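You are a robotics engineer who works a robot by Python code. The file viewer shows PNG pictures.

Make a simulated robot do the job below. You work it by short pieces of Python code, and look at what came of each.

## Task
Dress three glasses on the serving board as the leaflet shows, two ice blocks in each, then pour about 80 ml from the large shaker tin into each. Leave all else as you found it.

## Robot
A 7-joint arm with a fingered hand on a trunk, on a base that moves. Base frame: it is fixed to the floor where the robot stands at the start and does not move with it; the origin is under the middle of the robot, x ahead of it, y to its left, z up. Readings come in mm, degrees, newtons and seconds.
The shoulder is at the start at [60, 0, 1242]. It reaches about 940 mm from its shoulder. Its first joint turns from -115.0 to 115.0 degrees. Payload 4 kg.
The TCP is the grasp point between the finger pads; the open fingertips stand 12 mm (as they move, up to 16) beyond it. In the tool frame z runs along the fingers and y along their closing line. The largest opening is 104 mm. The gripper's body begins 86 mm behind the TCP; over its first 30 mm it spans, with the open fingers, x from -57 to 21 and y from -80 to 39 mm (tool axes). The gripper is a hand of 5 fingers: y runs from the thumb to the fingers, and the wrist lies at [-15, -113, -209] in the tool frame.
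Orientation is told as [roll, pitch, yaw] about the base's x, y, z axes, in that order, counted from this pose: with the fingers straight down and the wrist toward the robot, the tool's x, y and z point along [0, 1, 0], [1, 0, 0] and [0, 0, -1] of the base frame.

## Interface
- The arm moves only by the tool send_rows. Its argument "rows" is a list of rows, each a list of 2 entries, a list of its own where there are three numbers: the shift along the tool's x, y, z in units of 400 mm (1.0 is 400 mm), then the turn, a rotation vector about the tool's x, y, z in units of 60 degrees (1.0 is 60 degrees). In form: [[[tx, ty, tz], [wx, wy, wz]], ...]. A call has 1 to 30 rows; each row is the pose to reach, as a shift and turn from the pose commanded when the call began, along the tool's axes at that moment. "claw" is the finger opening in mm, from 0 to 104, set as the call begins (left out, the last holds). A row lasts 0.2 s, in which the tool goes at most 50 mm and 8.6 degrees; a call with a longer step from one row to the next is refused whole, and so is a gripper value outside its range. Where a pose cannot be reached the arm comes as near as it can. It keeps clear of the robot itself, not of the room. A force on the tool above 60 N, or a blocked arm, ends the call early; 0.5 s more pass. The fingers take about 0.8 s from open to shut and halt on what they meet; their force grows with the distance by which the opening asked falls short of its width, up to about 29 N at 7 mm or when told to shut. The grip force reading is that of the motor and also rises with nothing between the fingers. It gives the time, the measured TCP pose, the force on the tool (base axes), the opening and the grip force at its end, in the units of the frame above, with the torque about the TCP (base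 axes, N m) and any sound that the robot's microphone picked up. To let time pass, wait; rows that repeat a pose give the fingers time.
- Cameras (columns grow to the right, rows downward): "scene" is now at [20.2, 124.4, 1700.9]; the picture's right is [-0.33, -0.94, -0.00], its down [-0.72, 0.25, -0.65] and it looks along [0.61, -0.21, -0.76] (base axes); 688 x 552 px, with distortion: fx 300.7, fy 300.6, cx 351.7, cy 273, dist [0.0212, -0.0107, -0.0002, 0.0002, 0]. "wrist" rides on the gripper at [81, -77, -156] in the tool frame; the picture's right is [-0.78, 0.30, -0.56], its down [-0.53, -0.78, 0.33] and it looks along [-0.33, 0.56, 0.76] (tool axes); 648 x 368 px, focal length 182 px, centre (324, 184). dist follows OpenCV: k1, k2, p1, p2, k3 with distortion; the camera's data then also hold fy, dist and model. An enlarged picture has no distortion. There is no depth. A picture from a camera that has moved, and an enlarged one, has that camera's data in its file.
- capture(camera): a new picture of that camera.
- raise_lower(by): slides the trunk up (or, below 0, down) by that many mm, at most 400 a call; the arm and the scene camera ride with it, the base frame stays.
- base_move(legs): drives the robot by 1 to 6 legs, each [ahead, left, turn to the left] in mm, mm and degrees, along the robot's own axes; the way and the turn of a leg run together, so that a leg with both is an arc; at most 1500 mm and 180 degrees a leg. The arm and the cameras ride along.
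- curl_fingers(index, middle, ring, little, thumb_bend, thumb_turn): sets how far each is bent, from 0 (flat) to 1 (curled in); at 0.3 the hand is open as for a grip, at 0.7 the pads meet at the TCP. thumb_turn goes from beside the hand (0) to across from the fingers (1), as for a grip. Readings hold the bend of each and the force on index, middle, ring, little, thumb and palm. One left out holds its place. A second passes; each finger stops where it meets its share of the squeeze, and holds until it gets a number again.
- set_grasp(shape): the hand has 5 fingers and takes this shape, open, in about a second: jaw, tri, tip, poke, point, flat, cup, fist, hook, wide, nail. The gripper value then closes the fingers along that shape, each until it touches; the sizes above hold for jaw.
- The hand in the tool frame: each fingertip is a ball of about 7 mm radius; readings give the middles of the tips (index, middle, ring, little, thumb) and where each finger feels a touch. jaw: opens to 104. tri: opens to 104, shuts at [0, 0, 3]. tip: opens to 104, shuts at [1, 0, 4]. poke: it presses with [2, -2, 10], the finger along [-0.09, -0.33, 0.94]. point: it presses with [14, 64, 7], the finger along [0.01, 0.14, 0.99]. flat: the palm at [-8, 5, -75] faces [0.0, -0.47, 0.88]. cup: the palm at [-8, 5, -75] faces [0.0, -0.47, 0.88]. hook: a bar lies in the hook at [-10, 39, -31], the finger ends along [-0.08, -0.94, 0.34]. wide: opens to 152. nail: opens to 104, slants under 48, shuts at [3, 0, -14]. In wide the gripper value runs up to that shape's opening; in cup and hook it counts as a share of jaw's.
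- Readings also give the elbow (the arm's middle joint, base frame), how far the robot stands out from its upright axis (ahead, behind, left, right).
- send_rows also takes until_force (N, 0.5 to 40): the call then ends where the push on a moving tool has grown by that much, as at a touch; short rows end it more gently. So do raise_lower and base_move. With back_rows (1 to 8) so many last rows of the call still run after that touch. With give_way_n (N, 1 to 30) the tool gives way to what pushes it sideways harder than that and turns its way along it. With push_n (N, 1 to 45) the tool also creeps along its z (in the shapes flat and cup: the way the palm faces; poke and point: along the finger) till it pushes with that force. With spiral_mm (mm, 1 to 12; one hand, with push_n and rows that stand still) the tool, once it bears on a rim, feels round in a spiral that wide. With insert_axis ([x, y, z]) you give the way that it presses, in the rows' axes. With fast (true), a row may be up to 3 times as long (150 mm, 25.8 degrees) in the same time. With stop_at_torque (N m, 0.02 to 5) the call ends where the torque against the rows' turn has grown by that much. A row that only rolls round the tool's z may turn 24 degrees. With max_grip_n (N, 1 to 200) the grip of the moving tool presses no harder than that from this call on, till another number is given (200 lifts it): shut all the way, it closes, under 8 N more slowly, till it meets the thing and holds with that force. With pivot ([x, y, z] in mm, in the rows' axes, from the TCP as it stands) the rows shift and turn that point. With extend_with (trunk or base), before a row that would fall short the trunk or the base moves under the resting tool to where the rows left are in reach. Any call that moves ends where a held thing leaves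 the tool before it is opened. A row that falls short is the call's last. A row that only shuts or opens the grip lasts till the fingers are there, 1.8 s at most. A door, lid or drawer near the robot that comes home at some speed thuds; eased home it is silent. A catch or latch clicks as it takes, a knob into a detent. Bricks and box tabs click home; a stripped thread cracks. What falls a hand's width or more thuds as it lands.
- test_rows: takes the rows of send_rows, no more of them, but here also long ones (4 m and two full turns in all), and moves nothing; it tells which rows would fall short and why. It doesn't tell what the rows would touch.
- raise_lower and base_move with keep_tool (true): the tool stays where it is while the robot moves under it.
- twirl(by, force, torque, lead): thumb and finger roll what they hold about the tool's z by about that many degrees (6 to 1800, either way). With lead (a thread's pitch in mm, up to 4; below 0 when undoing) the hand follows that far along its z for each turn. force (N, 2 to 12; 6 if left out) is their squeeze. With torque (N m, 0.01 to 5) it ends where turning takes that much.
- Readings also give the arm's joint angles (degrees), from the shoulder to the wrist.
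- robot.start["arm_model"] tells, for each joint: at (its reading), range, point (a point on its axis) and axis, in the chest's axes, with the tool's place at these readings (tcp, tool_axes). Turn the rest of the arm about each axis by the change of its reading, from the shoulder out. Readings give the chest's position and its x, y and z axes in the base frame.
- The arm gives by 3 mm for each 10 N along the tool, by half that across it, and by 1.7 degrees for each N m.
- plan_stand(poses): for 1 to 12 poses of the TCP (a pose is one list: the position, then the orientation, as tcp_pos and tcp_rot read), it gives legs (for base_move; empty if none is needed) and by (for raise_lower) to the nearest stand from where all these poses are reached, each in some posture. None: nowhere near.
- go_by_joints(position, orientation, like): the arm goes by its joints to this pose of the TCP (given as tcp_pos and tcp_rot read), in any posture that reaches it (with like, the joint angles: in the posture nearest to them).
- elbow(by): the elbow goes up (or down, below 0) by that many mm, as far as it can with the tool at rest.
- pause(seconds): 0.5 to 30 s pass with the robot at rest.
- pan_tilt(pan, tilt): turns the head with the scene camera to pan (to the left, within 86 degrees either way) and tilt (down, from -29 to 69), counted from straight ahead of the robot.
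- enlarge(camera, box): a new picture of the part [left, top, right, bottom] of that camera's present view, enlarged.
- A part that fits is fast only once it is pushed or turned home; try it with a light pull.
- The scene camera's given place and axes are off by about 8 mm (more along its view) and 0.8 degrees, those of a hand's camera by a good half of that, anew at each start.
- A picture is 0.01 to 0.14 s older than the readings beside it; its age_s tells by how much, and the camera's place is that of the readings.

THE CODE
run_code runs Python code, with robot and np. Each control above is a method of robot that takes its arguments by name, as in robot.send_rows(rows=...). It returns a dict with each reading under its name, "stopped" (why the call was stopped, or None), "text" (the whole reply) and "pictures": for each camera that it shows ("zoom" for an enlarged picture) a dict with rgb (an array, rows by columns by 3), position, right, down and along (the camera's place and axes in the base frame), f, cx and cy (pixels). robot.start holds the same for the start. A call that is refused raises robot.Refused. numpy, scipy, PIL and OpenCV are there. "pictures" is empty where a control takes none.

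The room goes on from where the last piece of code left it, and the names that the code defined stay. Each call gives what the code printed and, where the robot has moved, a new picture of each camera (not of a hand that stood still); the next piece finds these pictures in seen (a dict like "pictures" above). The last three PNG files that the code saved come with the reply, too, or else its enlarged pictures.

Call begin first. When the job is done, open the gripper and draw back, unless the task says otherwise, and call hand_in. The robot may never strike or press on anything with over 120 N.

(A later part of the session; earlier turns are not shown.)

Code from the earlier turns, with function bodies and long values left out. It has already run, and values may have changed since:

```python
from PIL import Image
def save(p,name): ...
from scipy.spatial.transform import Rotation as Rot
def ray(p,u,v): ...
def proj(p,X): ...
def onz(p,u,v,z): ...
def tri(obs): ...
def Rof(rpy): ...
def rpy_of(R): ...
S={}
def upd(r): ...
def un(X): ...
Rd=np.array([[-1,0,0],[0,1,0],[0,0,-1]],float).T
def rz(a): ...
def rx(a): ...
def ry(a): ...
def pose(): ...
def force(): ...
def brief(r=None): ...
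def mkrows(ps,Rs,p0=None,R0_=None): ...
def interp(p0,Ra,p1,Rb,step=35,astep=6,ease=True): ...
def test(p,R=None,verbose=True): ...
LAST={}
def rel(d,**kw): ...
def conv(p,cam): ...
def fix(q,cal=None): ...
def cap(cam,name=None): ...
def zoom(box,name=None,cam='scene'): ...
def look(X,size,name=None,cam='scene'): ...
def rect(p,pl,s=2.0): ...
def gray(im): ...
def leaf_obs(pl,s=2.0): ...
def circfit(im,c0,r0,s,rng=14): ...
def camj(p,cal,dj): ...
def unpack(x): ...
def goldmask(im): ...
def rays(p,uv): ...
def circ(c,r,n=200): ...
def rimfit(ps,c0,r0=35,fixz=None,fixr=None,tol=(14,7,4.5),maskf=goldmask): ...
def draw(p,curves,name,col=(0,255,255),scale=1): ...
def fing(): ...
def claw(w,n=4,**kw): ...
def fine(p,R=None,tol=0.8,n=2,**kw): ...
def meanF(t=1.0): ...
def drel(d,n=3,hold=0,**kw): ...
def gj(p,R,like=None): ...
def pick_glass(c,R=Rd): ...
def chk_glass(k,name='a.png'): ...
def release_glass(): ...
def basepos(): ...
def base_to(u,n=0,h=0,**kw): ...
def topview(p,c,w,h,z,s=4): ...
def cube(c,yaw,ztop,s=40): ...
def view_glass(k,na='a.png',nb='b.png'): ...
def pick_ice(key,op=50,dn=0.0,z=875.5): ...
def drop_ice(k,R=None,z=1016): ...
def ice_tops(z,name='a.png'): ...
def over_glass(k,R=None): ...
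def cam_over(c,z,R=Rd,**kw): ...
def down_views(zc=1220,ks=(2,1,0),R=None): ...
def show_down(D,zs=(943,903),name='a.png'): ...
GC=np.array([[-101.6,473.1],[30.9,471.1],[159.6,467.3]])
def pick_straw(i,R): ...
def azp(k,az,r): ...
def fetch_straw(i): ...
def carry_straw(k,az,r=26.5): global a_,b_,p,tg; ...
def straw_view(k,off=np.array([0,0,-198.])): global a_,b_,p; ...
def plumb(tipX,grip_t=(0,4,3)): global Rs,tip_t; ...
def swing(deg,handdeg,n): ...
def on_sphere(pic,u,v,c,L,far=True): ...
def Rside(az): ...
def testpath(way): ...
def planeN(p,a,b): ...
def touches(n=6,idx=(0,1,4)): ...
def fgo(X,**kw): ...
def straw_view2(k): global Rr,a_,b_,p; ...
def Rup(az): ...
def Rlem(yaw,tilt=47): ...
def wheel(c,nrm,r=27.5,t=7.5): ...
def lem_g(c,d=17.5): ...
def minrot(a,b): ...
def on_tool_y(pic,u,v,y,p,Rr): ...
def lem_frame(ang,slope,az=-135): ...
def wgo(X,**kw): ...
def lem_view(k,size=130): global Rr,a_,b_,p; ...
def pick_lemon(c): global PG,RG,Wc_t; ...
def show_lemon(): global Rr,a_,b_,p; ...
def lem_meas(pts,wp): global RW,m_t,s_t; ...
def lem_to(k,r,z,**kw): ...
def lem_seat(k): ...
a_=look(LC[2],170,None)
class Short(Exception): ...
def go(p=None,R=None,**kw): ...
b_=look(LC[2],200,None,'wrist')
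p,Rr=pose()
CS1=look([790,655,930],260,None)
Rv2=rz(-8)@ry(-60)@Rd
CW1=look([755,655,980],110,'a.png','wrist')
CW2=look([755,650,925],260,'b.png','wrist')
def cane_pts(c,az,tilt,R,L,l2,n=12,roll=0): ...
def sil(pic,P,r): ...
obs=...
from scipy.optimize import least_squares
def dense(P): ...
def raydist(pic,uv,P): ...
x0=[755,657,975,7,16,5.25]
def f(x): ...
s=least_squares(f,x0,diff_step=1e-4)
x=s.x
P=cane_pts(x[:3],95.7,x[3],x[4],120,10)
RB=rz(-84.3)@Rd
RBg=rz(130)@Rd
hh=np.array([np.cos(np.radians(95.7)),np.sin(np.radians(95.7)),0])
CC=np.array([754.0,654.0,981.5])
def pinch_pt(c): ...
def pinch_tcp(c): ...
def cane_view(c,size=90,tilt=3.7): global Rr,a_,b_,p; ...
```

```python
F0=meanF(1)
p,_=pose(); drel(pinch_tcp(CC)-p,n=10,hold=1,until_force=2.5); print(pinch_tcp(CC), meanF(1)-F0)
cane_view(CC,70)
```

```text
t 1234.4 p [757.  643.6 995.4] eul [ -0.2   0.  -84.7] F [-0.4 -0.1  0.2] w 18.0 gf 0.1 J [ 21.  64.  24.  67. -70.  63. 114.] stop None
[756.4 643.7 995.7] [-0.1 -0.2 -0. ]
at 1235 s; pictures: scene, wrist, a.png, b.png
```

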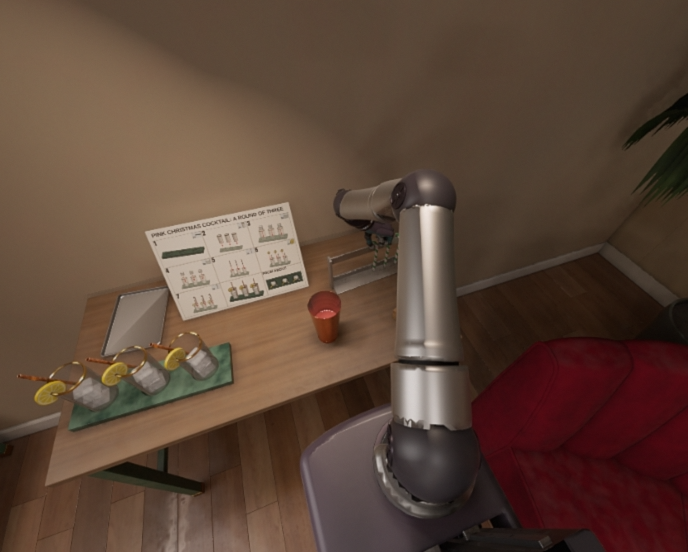

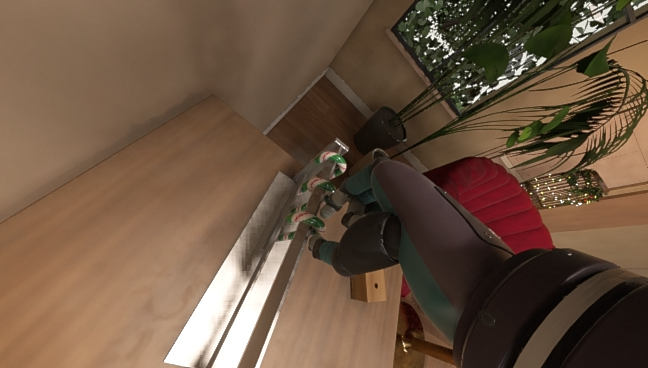

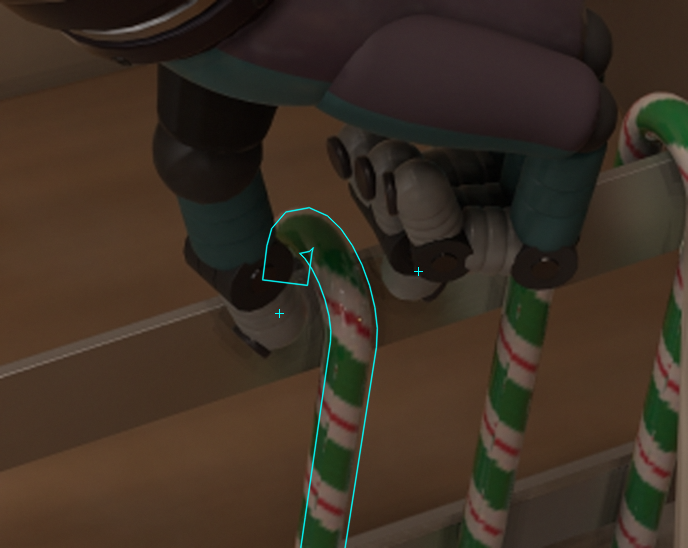

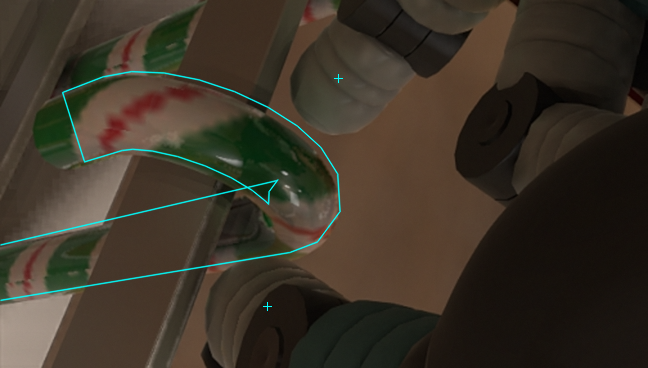

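```python
claw(0,8,max_grip_n=4.5); touches(5,idx=(0,4)); brief()
cane_view(CC,70)
```

```text
touch [[0.8, 4.0, 5.1], [0.9, -5.9, 3.9]] tips [[0.6, 7.6, 5.0], [0.2, -11.4, 3.9]] w 2.2 ff [5.8, 0.0, 0.0, 0.0, 5.8, 0.0]
t 1240.3 p [757.  643.4 995.6] eul [ -0.2   0.1 -84.7] F [-0.2  0.2  0. ] w 2.2 gf 4.3 J [ 21.  64.  24.  67. -70.  63. 114.] stop None
at 1240 s; pictures: scene, wrist, a.png, b.png
```

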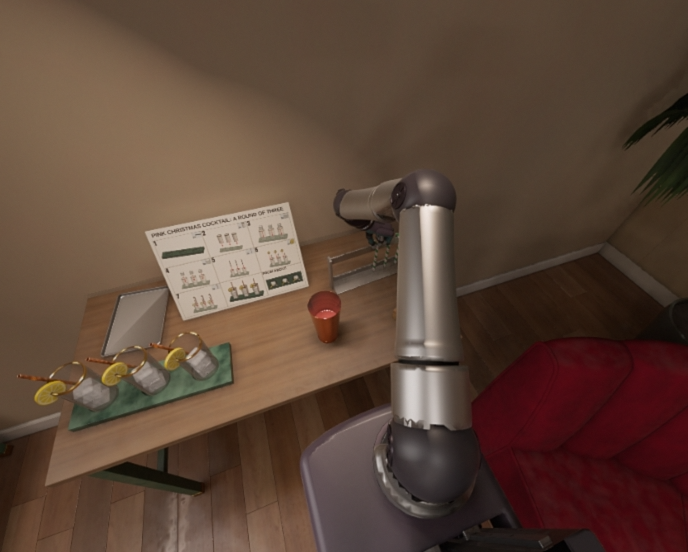

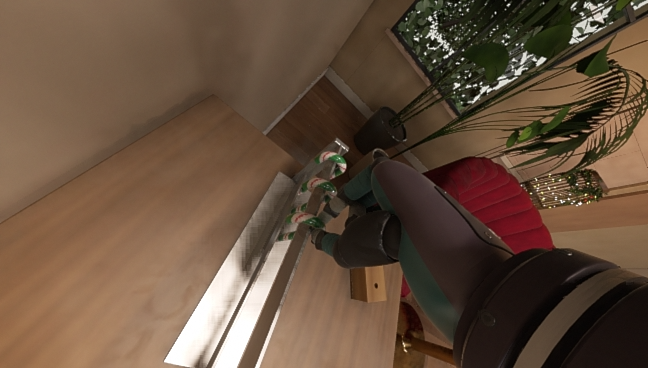

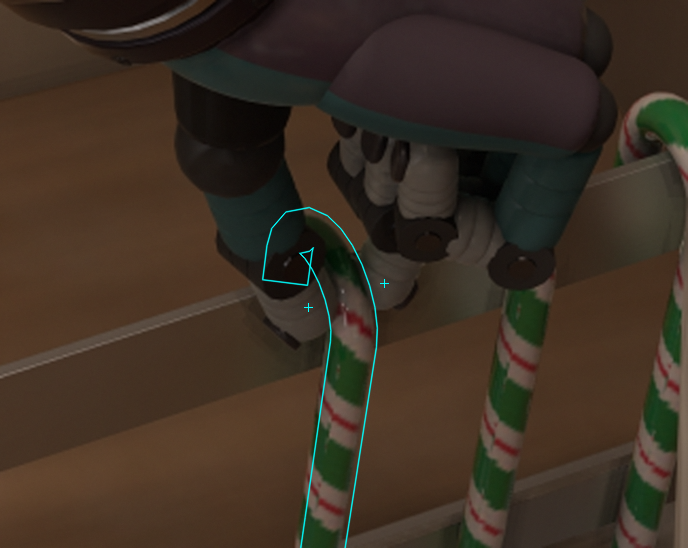

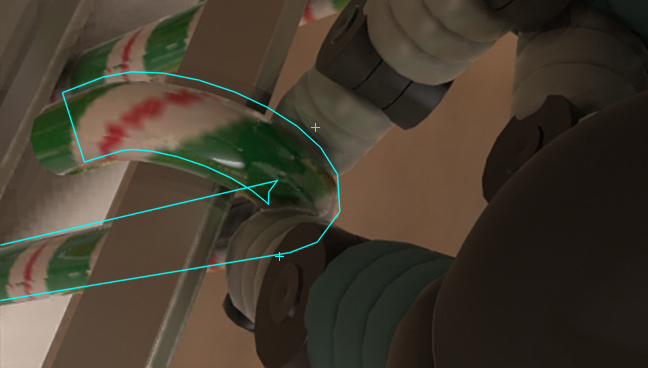

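```python
drel([0,-1,12],n=5); touches(1,idx=(0,4))
drel([0,-2,22],n=6); touches(1,idx=(0,4))
drel([0,-25,30],n=8); 
drel([0,-20,100],n=12); touches(2,idx=(0,4))
p,Rr=pose()
a_=look(p-[0,0,60],200,'a.png'); b_=look(p-[0,0,60],200,'b.png','wrist')
```

```text
t 1241.7 p [ 757.3  643.1 1008.3] eul [ -0.2   0.  -84.7] F [0.1 0.3 0. ] w 2.2 gf 4.4 J [ 22.  63.  26.  67. -70.  64. 114.] stop None
touch [[1.6, 3.5, 4.8], [1.3, -6.2, 3.8]] tips [[0.6, 7.6, 5.0], [0.2, -11.4, 3.9]] w 2.2 ff [5.7, 0.0, 0.0, 0.1, 5.7, 0.0]
t 1243.7 p [ 755.7  640.7 1030.1] eul [ -0.2   0.1 -84.7] F [-0.2 -0.3 -0.4] w 2.2 gf 4.4 J [ 22.  60.  26.  68. -69.  65. 112.] stop None
touch [[0.7, 4.1, 4.8], [0.5, -6.8, 4.2]] tips [[0.6, 7.6, 5.0], [0.2, -11.4, 3.9]] w 2.2 ff [5.7, 0.0, 0.1, 0.0, 5.7, 0.1]
t 1246.2 p [ 756.9  615.7 1060.1] eul [ -0.2   0.1 -84.7] F [ 0.9 -0.7 -0.5] w 2.2 gf 4.6 J [ 25.  54.  28.  75. -68.  65. 113.] stop None
t 1249.1 p [ 757.8  595.8 1160.6] eul [ -0.2   0.  -84.7] F [ 0.1 -0.1  0.1] w 2.2 gf 4.7 J [ 28.  43.  31.  77. -62.  71. 105.] stop None
touch [[1.2, 4.1, 5.0], [1.0, -6.6, 4.2]] tips [[0.6, 7.6, 5.0], [0.2, -11.4, 3.9]] w 2.2 ff [5.7, 0.0, 0.0, 0.0, 5.6, 0.0]
at 1250 s; pictures: scene, wrist, a.png, b.png
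```

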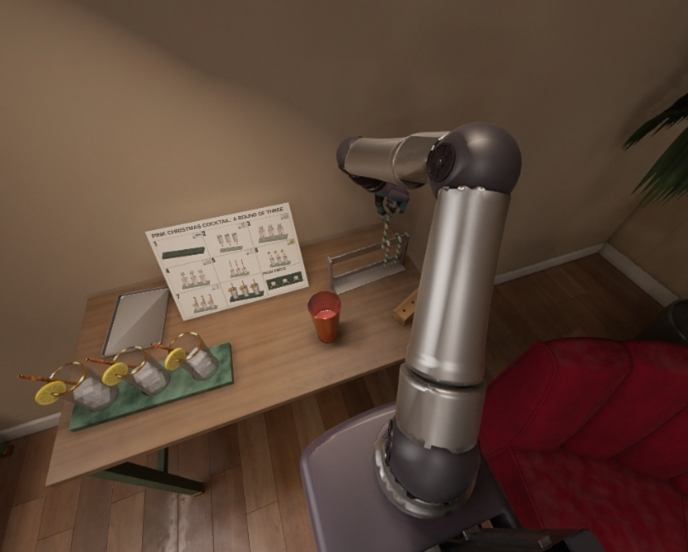

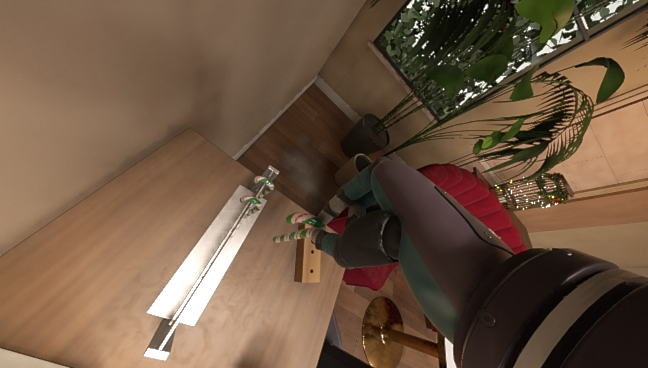

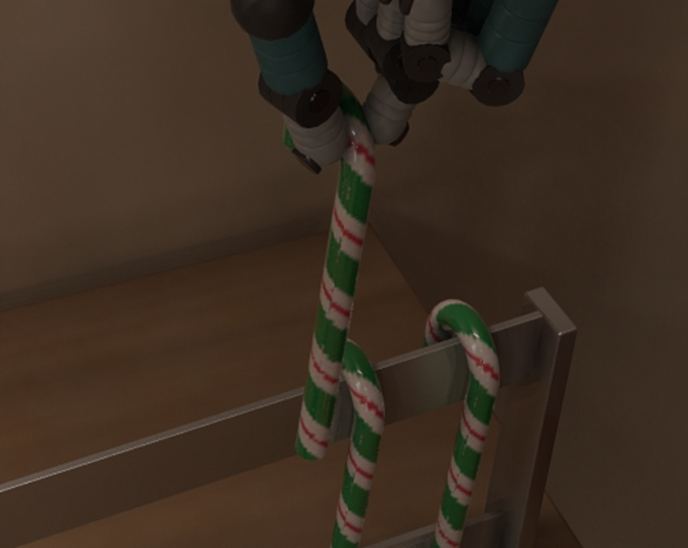

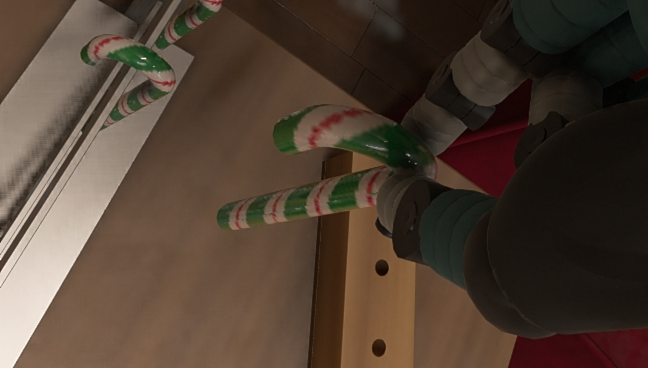

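```python
Ft,res=tri([(a_,310,449),(b_,229,216)]); foot_t=Rr.T@(Ft-p); print(Ft,res,foot_t)
def Rh(az): return rz(az-180)@Rd     # fingers down, tool x (hook) toward az
testpath([([650,590,1210],Rh(150)),([450,580,1210],Rh(225)),([300,520,1210],Rh(290)),([185,445,1200],Rh(313)),([180,446,1005],Rh(313))])
go([650,590,1210],Rh(150),step=20,astep=4); go([450,580,1210],Rh(225),step=20,astep=4); touches(1,idx=(0,4))
go([300,520,1210],Rh(290),step=20,astep=4); go([*azp(2,-47,20),1170],Rh(313),step=15,astep=4); touches(2,idx=(0,4)); print(un(S['elbow']))
def cane_look(k,size=170,up=0):
    global p,Rr,a_,b_
    p,Rr=pose(); F=p+Rr@foot_t
    a_=look(F+[0,0,up],size,None); b_=look(F+[0,0,up],size*1.3,None,'wrist')
    cs=[np.array([F]),circ([*GC[k],1001],37),circ([*GC[k],943],33.7)]
    draw(a_,cs,'a.png'); draw(b_,cs,'b.png')
cane_look(2,up=-30)
```

```text
[ 754.5  598.1 1026. ] [0.4 0.4] [  2.3  -2.8 134.8]
15 would fall short: row 11, 12, 13, 14, 15 (row 11: joint 6 at its end (1 is at the shoulder); short by 15.0 mm and 130.0 degrees; another posture of the arm reaches the last pose; with extend_with the robot looks for a place from which the rows are in reach)
fingertips at the last pose, as now bent (base frame): [[420.0, 215.0, 998.0], [432.0, 224.0, 1059.0], [434.0, 241.0, 1066.0], [435.0, 252.0, 1071.0], [440.0, 216.0, 1000.0]]
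t 1253.7 p [ 649.3  589.7 1208.3] eul [  0.2  -0.1 -30. ] F [-0.8  0.1 -1.3] w 2.2 gf 4.2 J [ 41.  30.  48.  95. -61.  44.  66.] stop None
t 1258.4 p [ 448.6  578.7 1211.8] eul [-0.1  0.1 45. ] F [0.1 0.2 1.2] w 2.2 gf 5.2 J [ 45.  55.  82.  89. -50.  47.  -7.] stop None
touch [[0.9, 3.5, 4.2], [0.5, -5.9, 4.1]] tips [[0.6, 7.6, 5.0], [0.2, -11.4, 3.9]] w 2.2 ff [5.6, 0.0, 0.0, 0.0, 5.7, 0.1]
t 1263.7 p [ 298.5  522.5 1208.7] eul [ -0.2   0.  109.8] F [ 1.   0.2 -0.3] w 2.2 gf 4.4 J [ 19.  72.  92.  68. -42.  79. -59.] stop None
  !! off by 3.2 0.3
t 1266.5 p [ 175.2  451.8 1171.4] eul [  0.3  -0.3 132.8] F [ 0.4  0.3 -0.1] w 0.9 gf 4.6 J [ -0.  77.  91.  62. -44.  84. -70.] stop None
touch [[1.0, 4.2, 5.4], [0.8, -6.0, 4.6]] tips [[0.6, 7.6, 5.0], [0.0, -11.4, 3.9]] w 1.5 ff [5.8, 0.0, 0.0, 0.0, 5.8, 0.0]
[ 557.2  378.3 1337.8]
at 1268 s; pictures: scene, wrist, a.png, b.png
```

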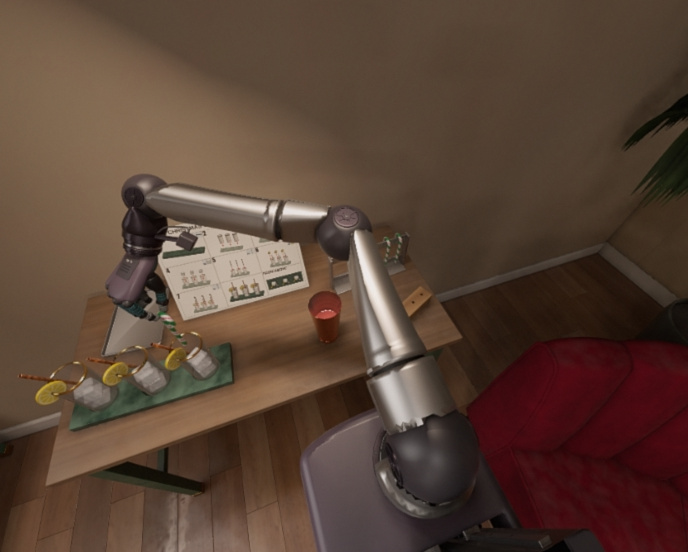

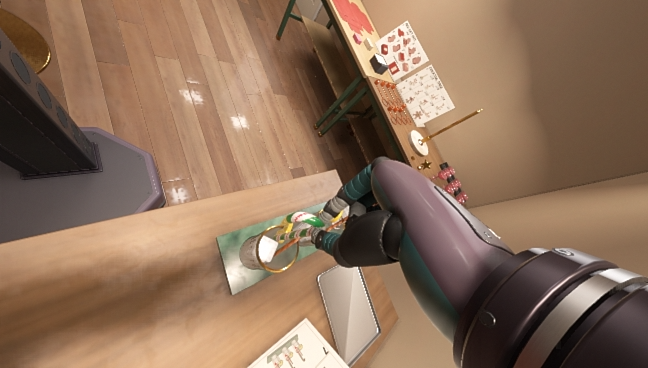

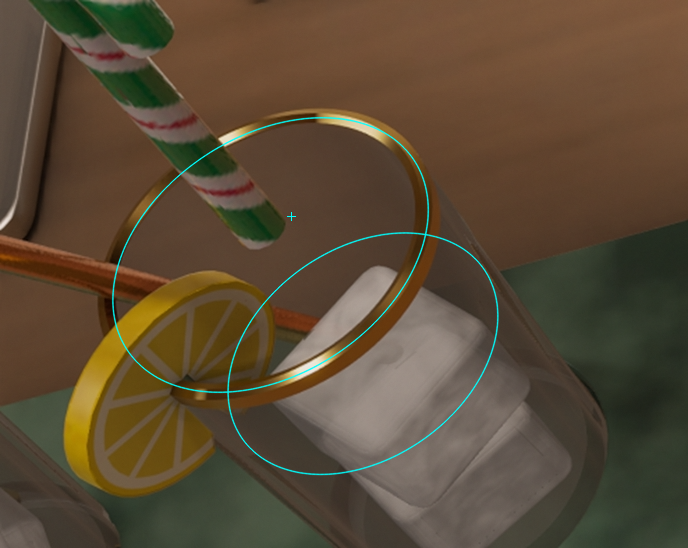

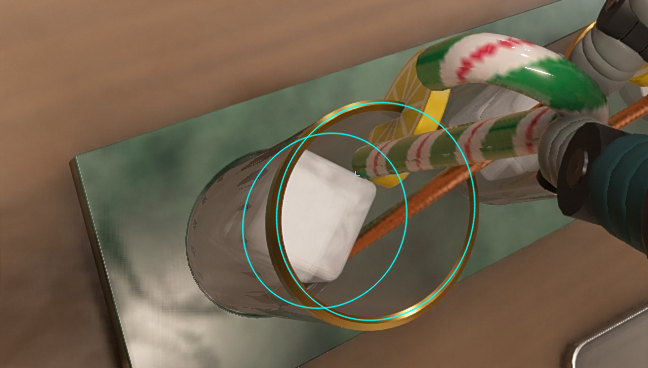

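```python
def foot_meas(k,s,w):
    global foot_t,Ft
    Ft,res=tri([(a_,*s),(b_,*w)]); foot_t=Rr.T@(Ft-p); d=Ft[:2]-GC[k]
    print('foot',Ft,'res',res,'tool',foot_t,'r',np.linalg.norm(d).round(1),'az',np.degrees(np.arctan2(d[1],d[0])).round(0))
foot_meas(2,(265,234),(362,164))
Rc=pose()[1]
testpath([([*azp(2,-47,25),1100],Rc),([*azp(2,-47,30),1005],Rc)])
```

```text
foot [ 172.8  449.5 1035.1] res [1.3 1.3] tool [  0.6   2.4 136.3] r 22.1 az -53.0
2 every row is in reach
fingertips at the last pose, as now bent (base frame): [[422.0, 213.0, 999.0], [433.0, 222.0, 1060.0], [435.0, 239.0, 1068.0], [435.0, 251.0, 1074.0], [441.0, 215.0, 1000.0]]
at 1268 s; pictures: scene, wrist
```

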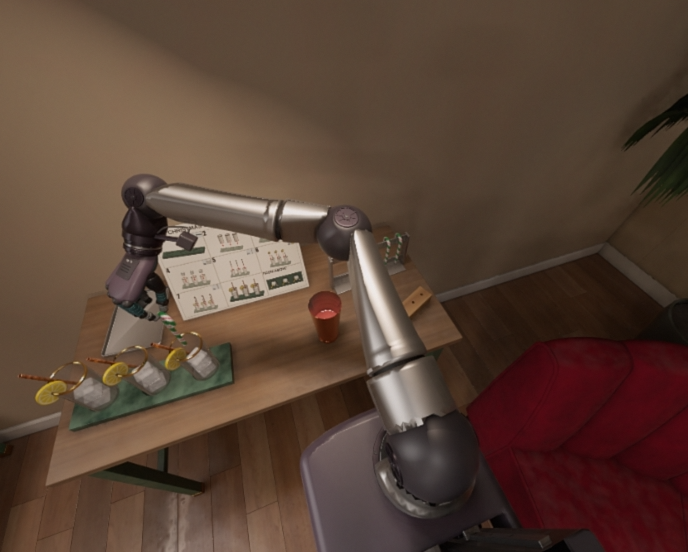

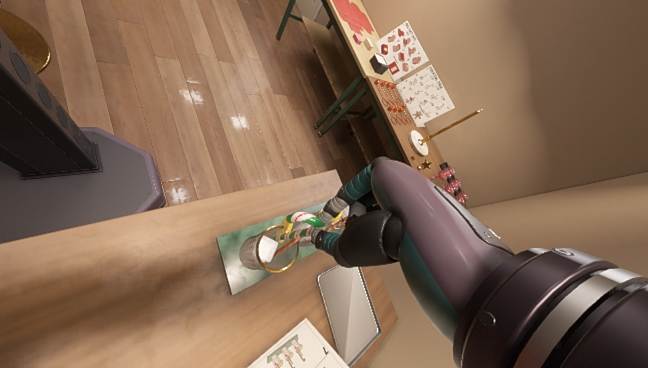

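```python
def foot_to(k,az,r,z,sp=6,**kw):
    p,Rr=pose(); F=p+Rr@foot_t; dd=np.r_[azp(k,az,r),z]-F
    drel(dd,n=min(28,max(2,int(np.linalg.norm(dd)/sp+1))),hold=1,**kw)
k=2
foot_to(k,-47,21,965); foot_to(k,-47,28.5,951,sp=3); upd(robot.pause(seconds=1))
cane_look(k,130,up=10); print(un(S['elbow']))
```

```text
t 1270.4 p [ 176.9  453.9 1100.8] eul [  0.4  -0.3 132.9] F [ 0.2  0.1 -0.4] w 1.5 gf 4.7 J [  0.  82.  87.  64. -46.  78. -73.] stop None
t 1272.0 p [ 182.3  449.8 1086.8] eul [  0.4  -0.3 132.9] F [ 1.1  0.1 -0.6] w 1.5 gf 4.7 J [  2.  83.  87.  67. -47.  77. -73.] stop None
[ 574.   385.1 1295.6]
at 1273 s; pictures: scene, wrist, a.png, b.png
```

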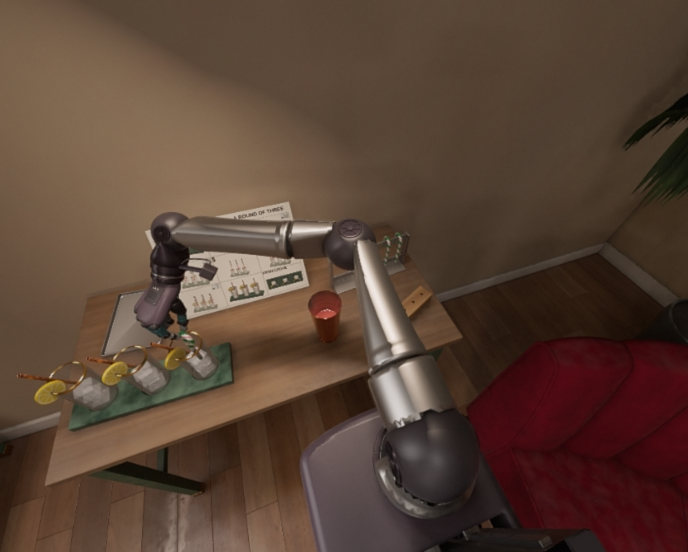

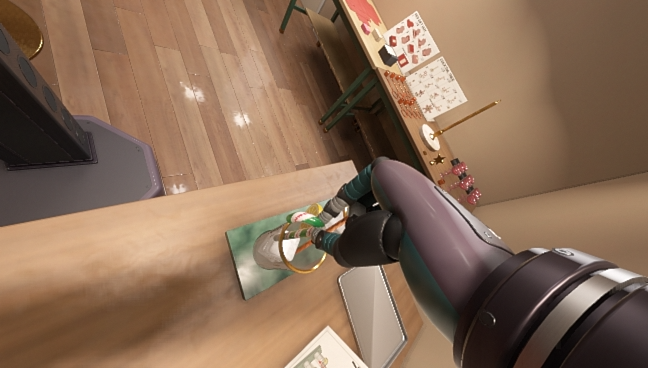

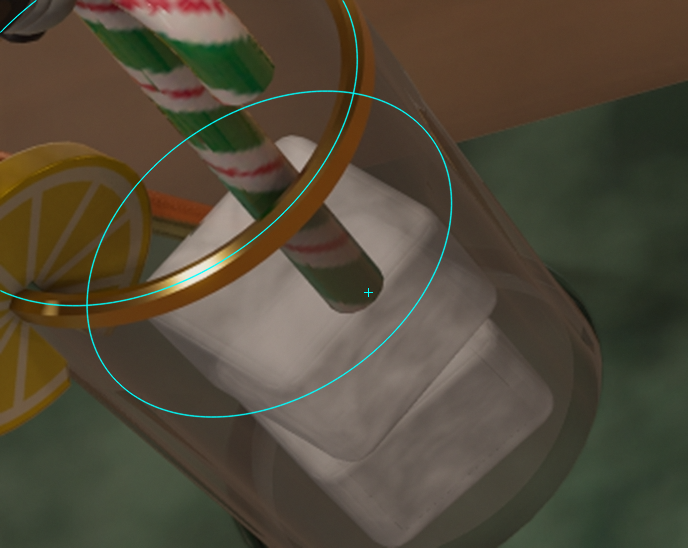

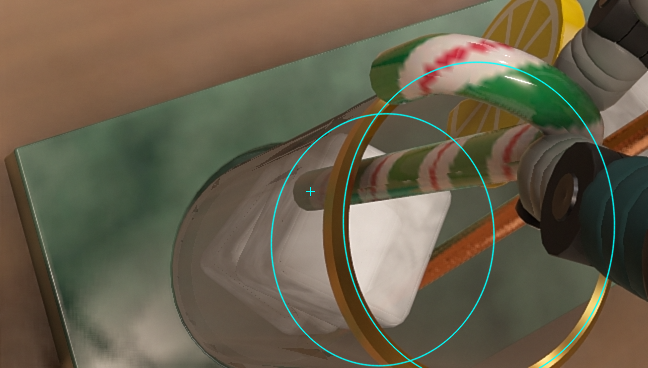

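```python
foot_meas(k,(357,292),(312,190))
F0=meanF(1.5)
drel([0.5,-0.5,-10],n=8,hold=1,until_force=2); print('dF',meanF(1)-F0); touches(1,idx=(0,4))
cane_look(k,130,up=10)
```

```text
foot [178.8 447.3 951.4] res [0.7 0.7] tool [ -0.    3.1 135.4] r 27.7 az -46.0
t 1276.4 p [ 180.1  449.1 1081.1] eul [  0.4  -0.3 132.9] F [-0.1 -0.2  1.8] w 1.9 gf 4.7 J [  2.  84.  87.  67. -48.  76. -73.] stop stopped in row 7: the force on the tool changed by as much as was asked; the commanded pose now lies on the row's line, as far along as the tool got
dF [0.  0.2 0.8]
touch [[1.2, 3.8, 4.8], [1.3, -5.2, 3.6]] tips [[0.6, 7.6, 5.0], [0.0, -11.3, 3.4]] w 1.9 ff [6.0, 0.1, 0.0, 0.1, 6.0, 0.0]
at 1278 s; pictures: scene, wrist, a.png, b.png
```

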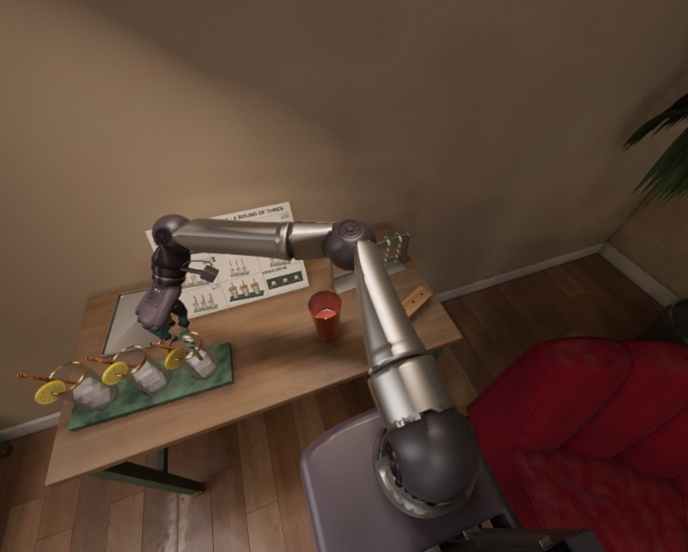

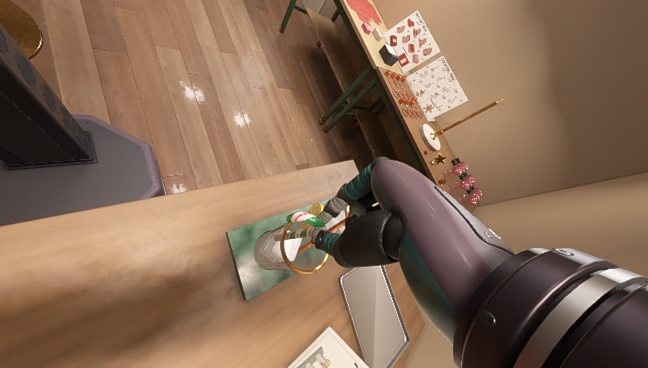

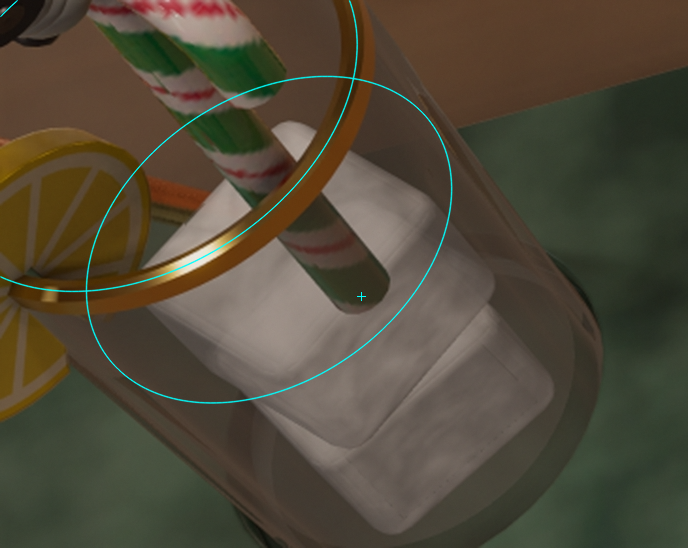

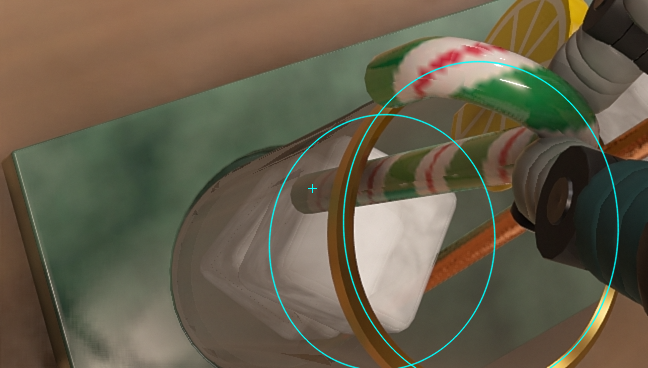

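```python
for i in range(2):
    drel([0,0,-1.2],n=2,hold=1); dF=meanF(1)-F0; print('dF',dF); touches(1,idx=(0,4))
    if dF[2]>2.2: break
cane_look(k,130,up=10)
```

```text
t 1278.6 p [ 180.8  447.9 1081.1] eul [  0.4  -0.3 132.9] F [-0.7  0.   1.1] w 1.9 gf 4.9 J [  2.  84.  86.  67. -48.  76. -73.] stop None
dF [0.1 0.1 2.1]
touch [[1.1, 3.7, 4.5], [1.2, -6.0, 3.6]] tips [[0.6, 7.6, 5.0], [0.0, -11.3, 3.4]] w 1.9 ff [6.3, 0.0, 0.0, 0.0, 6.4, 0.0]
t 1280.8 p [ 180.9  448.2 1080.7] eul [  0.4  -0.3 132.9] F [-0.3 -0.3  2.8] w 1.9 gf 4.1 J [  2.  84.  86.  67. -47.  76. -73.] stop None
dF [-0.1  0.3  2.7]
touch [[1.3, 3.4, 5.4], [0.9, -5.9, 4.3]] tips [[0.6, 7.6, 5.0], [0.0, -11.3, 3.4]] w 1.9 ff [6.3, 0.1, 0.1, 0.0, 6.3, 0.0]
at 1282 s; pictures: scene, wrist, a.png, b.png
```

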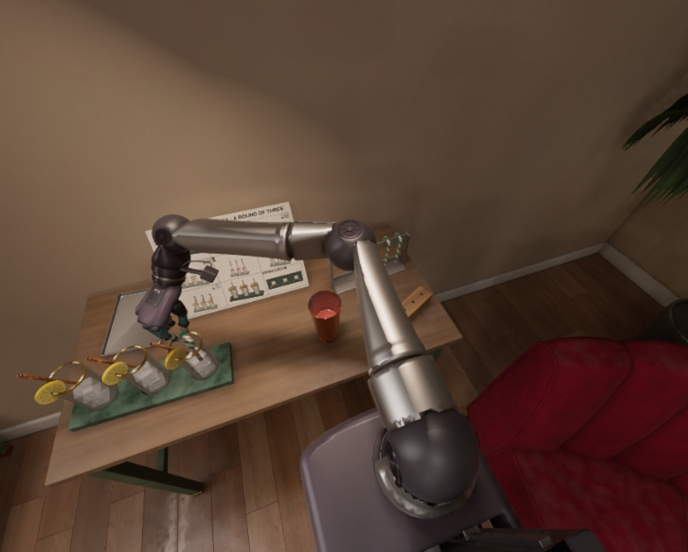

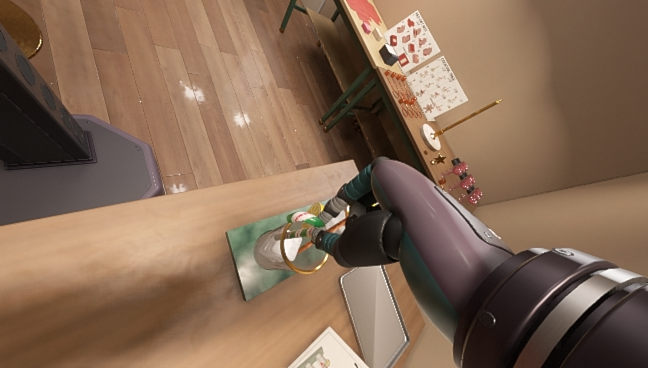

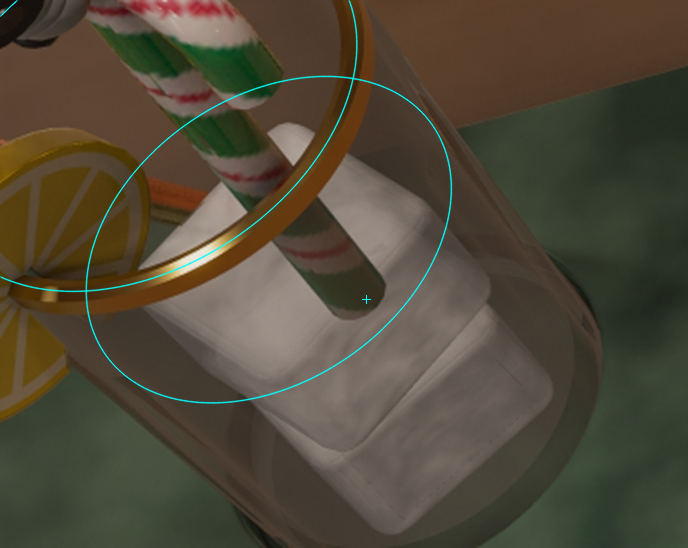

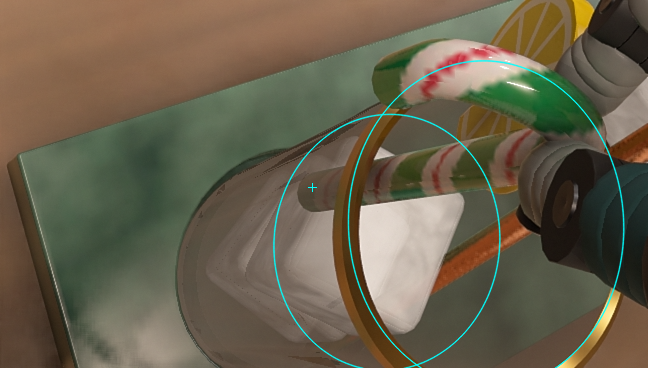

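```python
for nm,z,pts in [('lower bottom',865,[(395,531),(551,390)]),('upper bottom',905,[(347,450),(489,297)]),('upper top',942,[(290,126),(148,268),(432,205),(297,375)])]:
    print(nm,[(onz(a_,u,v,z)[:2]-GC[k]).round(1).tolist() for u,v in pts])
drel([0,0,8],n=4,hold=1); print(meanF(1)-F0); touches(1,idx=(0,4))
a_=look([*azp(k,-47,15),925],110,'a.png'); b_=look([*azp(k,-47,15),930],120,'b.png','wrist')
```

```text
lower bottom [[-5.5, -28.6], [26.4, -8.2]]
upper bottom [[-0.4, -29.3], [27.7, -5.6]]
upper top [[3.9, 23.4], [-22.8, 1.3], [29.7, -3.4], [3.9, -31.0]]
t 1283.5 p [ 181.7  448.9 1086.6] eul [  0.4  -0.3 132.9] F [ 0.2 -0.6 -0.5] w 1.9 gf 4.3 J [  2.  83.  87.  67. -47.  76. -73.] stop None
[0.1 0.4 0. ]
touch [[0.6, 4.0, 5.4], [0.5, -5.2, 3.5]] tips [[0.6, 7.6, 5.0], [0.0, -11.3, 3.4]] w 1.9 ff [5.8, 0.0, 0.0, 0.1, 5.9, 0.0]
at 1285 s; pictures: scene, wrist, a.png, b.png
```

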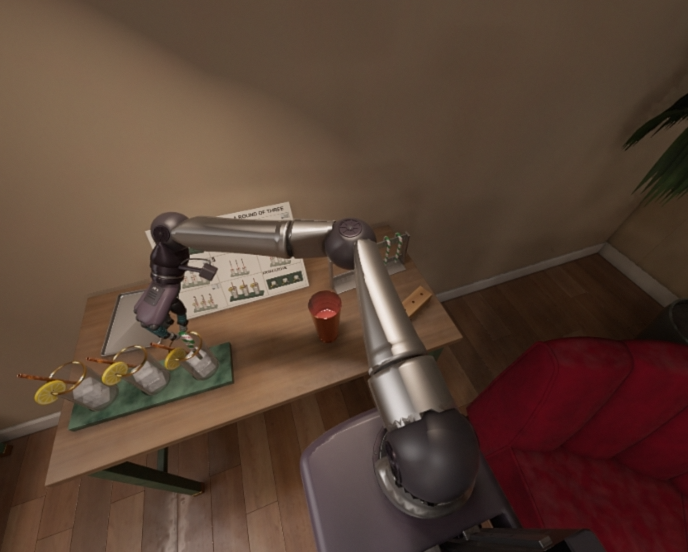

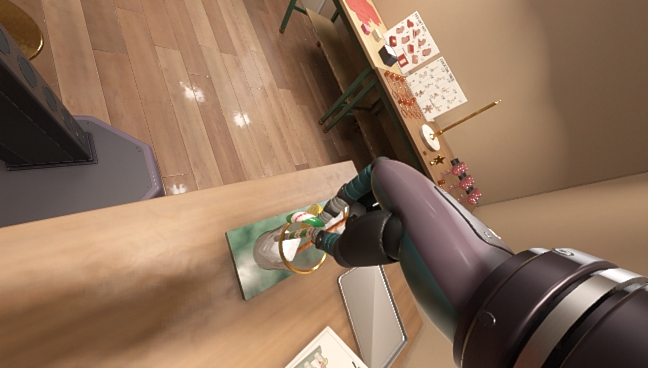

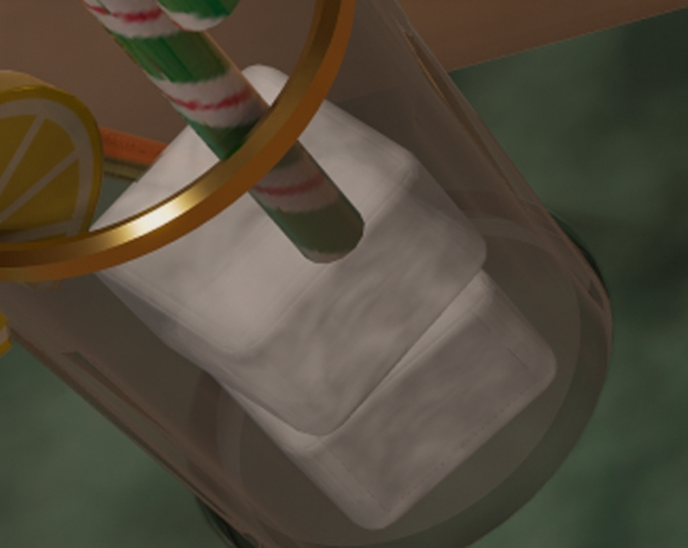

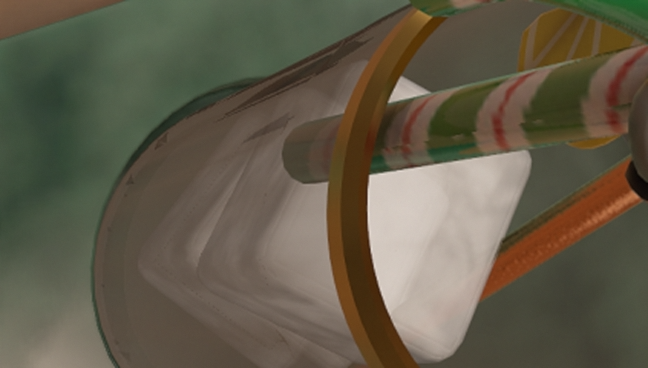

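```python
def Rhx(az,a):
    "hook toward az; foot swung by a deg toward the fingers' side (+y)"
    return Rh(az)@Rot.from_rotvec([-np.radians(a),0,0]).as_matrix()
print((Rhx(313,10)@[0,0,135.]).round(1), Rh(313)[:,1].round(2))
def cgo(k,az,r,z,R,**kw): return go(np.r_[azp(k,az,r),z]-R@foot_t,R,**kw)
foot_t=np.array([0.3,3.0,137.])
Rc=Rhx(313,-4)
cgo(k,-20,18,958,Rc,step=4,astep=1); cgo(k,42,24,956,Rc,step=4,astep=1)
foot_to(k,42,28.5,950,sp=2); upd(robot.pause(seconds=1))
cane_look(k,120,up=0)
```

```text
[ -17.1  -16.  -132.9] [-0.7 -0.7  0. ]
t 1286.9 p [ 169.9  457.4 1095.8] eul [ -4.3   0.  133. ] F [ 1.4 -0.5 -0.2] w 1.9 gf 4.1 J [ -2.  80.  85.  63. -48.  78. -72.] stop None
t 1288.9 p [ 172.8  480.1 1092. ] eul [ -4.2   0.  133. ] F [ 0.7  0.5 -0.2] w 1.9 gf 4.2 J [ -4.  81.  84.  58. -48.  80. -75.] stop None
t 1290.0 p [ 175.7  480.2 1087. ] eul [ -4.2   0.  133. ] F [-0.2 -0.3 -0.3] w 1.9 gf 4.7 J [ -3.  81.  84.  58. -48.  80. -75.] stop None
at 1291 s; pictures: scene, wrist, a.png, b.png
```

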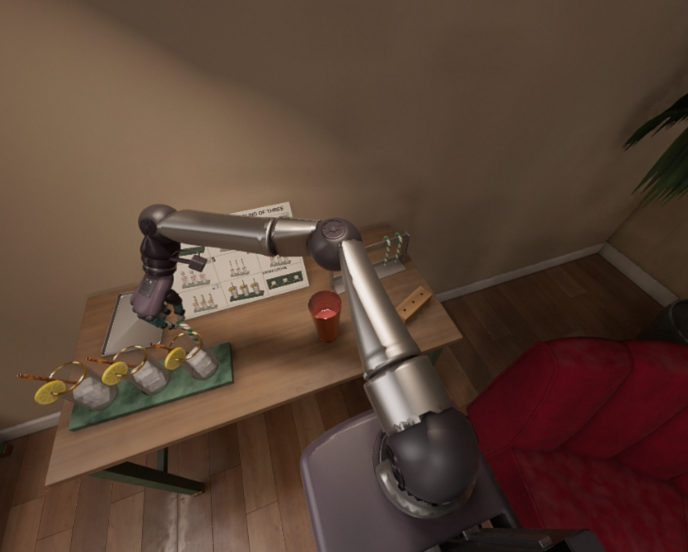

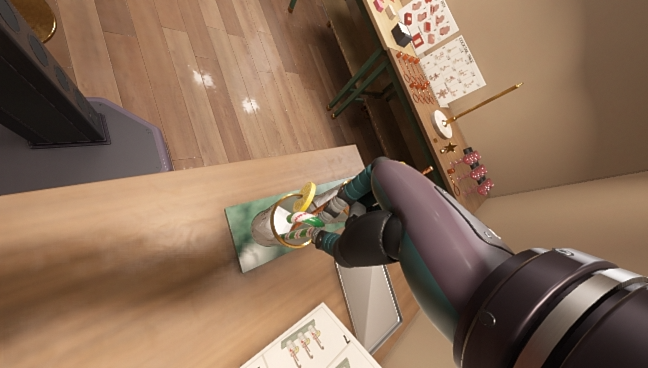

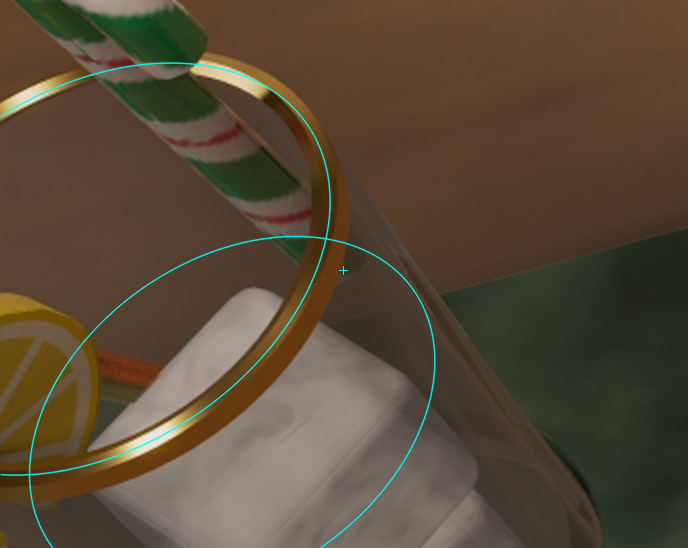

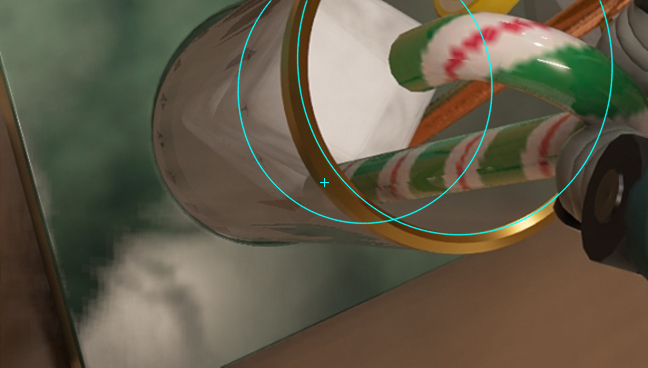

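```python
foot_meas(k,(338,262),(322,186)); foot_t[2]=137
F0=meanF(1)
drel([0,0,-14],n=8,hold=1,until_force=1.8); print('dF',meanF(1)-F0)
if not LAST['r']['stopped']:
    drel([-0.3,-0.3,-28],n=10,hold=1,until_force=1.8)
if not LAST['r']['stopped']:
    drel([0,0,-12],n=8,hold=1,until_force=1.8); print('dF',meanF(1)-F0)
touches(1,idx=(0,4)); cane_look(k,140,up=25); print((p+Rr@foot_t))
```

```text
foot [181.7 485.3 952. ] res [0.7 0.7] tool [  0.3   2.1 135.1] r 28.5 az 39.0
t 1294.0 p [ 175.6  479.4 1072.5] eul [ -4.2   0.  133. ] F [-0.4 -0.4  0.6] w 1.9 gf 4.5 J [ -3.  82.  83.  58. -48.  79. -76.] stop None
dF [-0.2 -0.  -0.1]
t 1297.4 p [ 176.1  479.2 1046. ] eul [ -4.2   0.  133. ] F [-0.1  0.1 -0.7] w 1.9 gf 4.7 J [ -3.  85.  83.  59. -50.  77. -76.] stop None
t 1299.5 p [ 175.4  477.6 1033.8] eul [ -4.2   0.1 132.9] F [ 0.5 -0.5 -0.5] w 1.9 gf 4.5 J [ -3.  86.  82.  59. -50.  76. -77.] stop None
dF [-0.2 -0.1 -0.2]
touch [[1.2, 4.0, 5.1], [-0.5, -4.8, 3.7]] tips [[0.6, 7.6, 5.0], [-1.7, -10.6, 3.7]] w 1.5 ff [6.1, 0.1, 0.0, 0.1, 6.1, 0.0]
[181.2 482.9 897.1]
at 1301 s; pictures: scene, wrist, a.png, b.png
```

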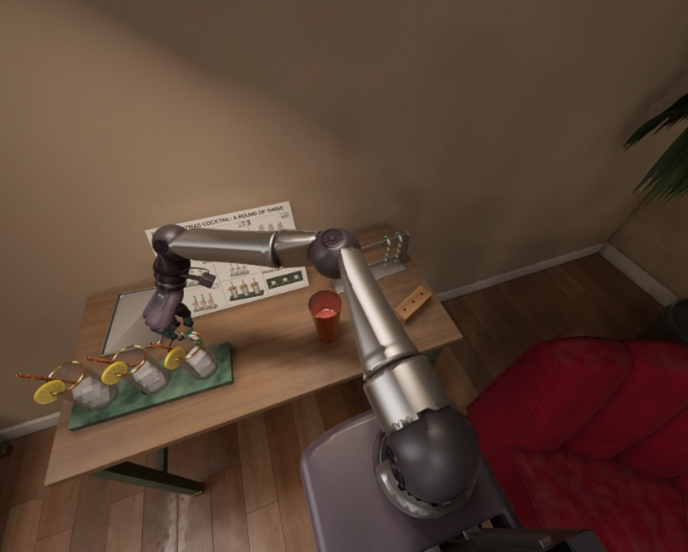

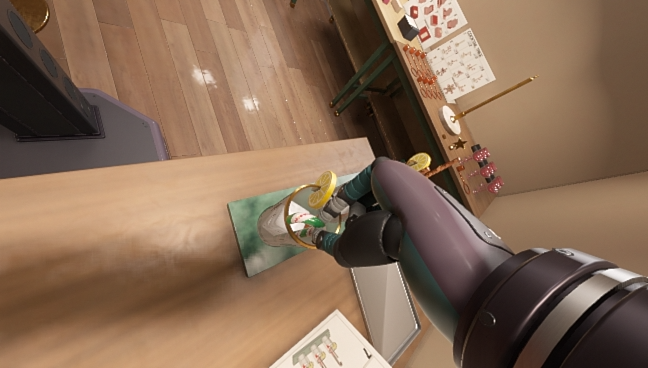

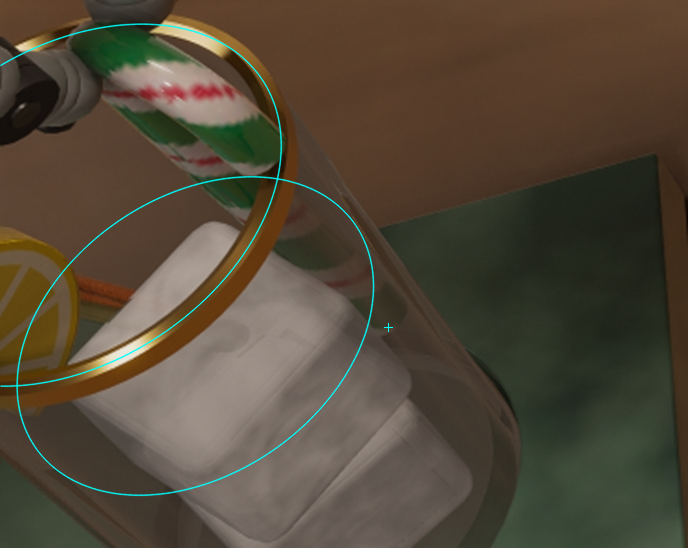

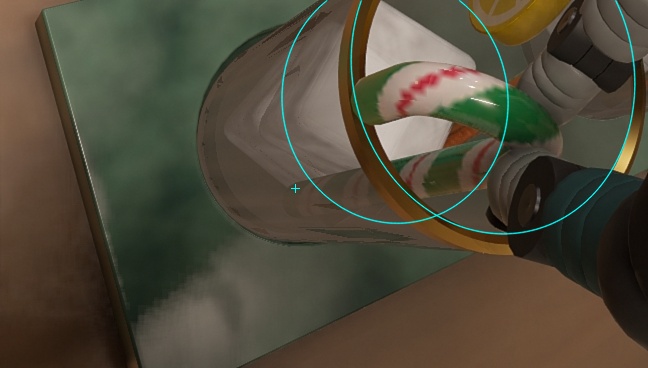

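```python
def iceview(k,name=None,size=110):
    return look([*GC[k],915],size,name)
I0=iceview(k)
P0,R0=pose()
go(P0+Rh(313)[:,1]*4,Rhx(313,3),step=1.5,astep=1,hold=2); print(meanF(1)-F0); touches(1,idx=(0,4))
I1=iceview(k)
Image.fromarray(np.hstack([I0['rgb'],I1['rgb']])).save('a.png'); look([*GC[k],940],150,'b.png','wrist')
```

```text
t 1321.6 p [ 187.7  470.8 1032.4] eul [-6.5 -2.3 74.5] F [ 0.7 -0.8 -0.6] w 2.2 gf 2.9 J [ -40.   81.    7.   22.   -2.  114. -167.] stop None
  !! off by 16.1 59.5
  >> ['out of reach, approached as far as the arm can: row 11 (row 11: joint 6 at its end (1 is at the shoulder); short by 3.0 mm and 2.0 degrees)']
Traceback (most recent call last):
  File "code176", line 5, in <module>
    go(P0+Rh(313)[:,1]*4,Rhx(313,3),step=1.5,astep=1,hold=2); print(meanF(1)-F0); touches(1,idx=(0,4))
    ~~^^^^^^^^^^^^^^^^^^^^^^^^^^^^^^^^^^^^^^^^^^^^^^^^^^^^^^
  File "code151", line 5, in go
    if 'out of reach' in r['text']: raise Short('fell short')
                                    ^^^^^^^^^^^^^^^^^^^^^^^^^
Short: fell short
at 1322 s; pictures: scene, wrist, 1677_zoom.png
```

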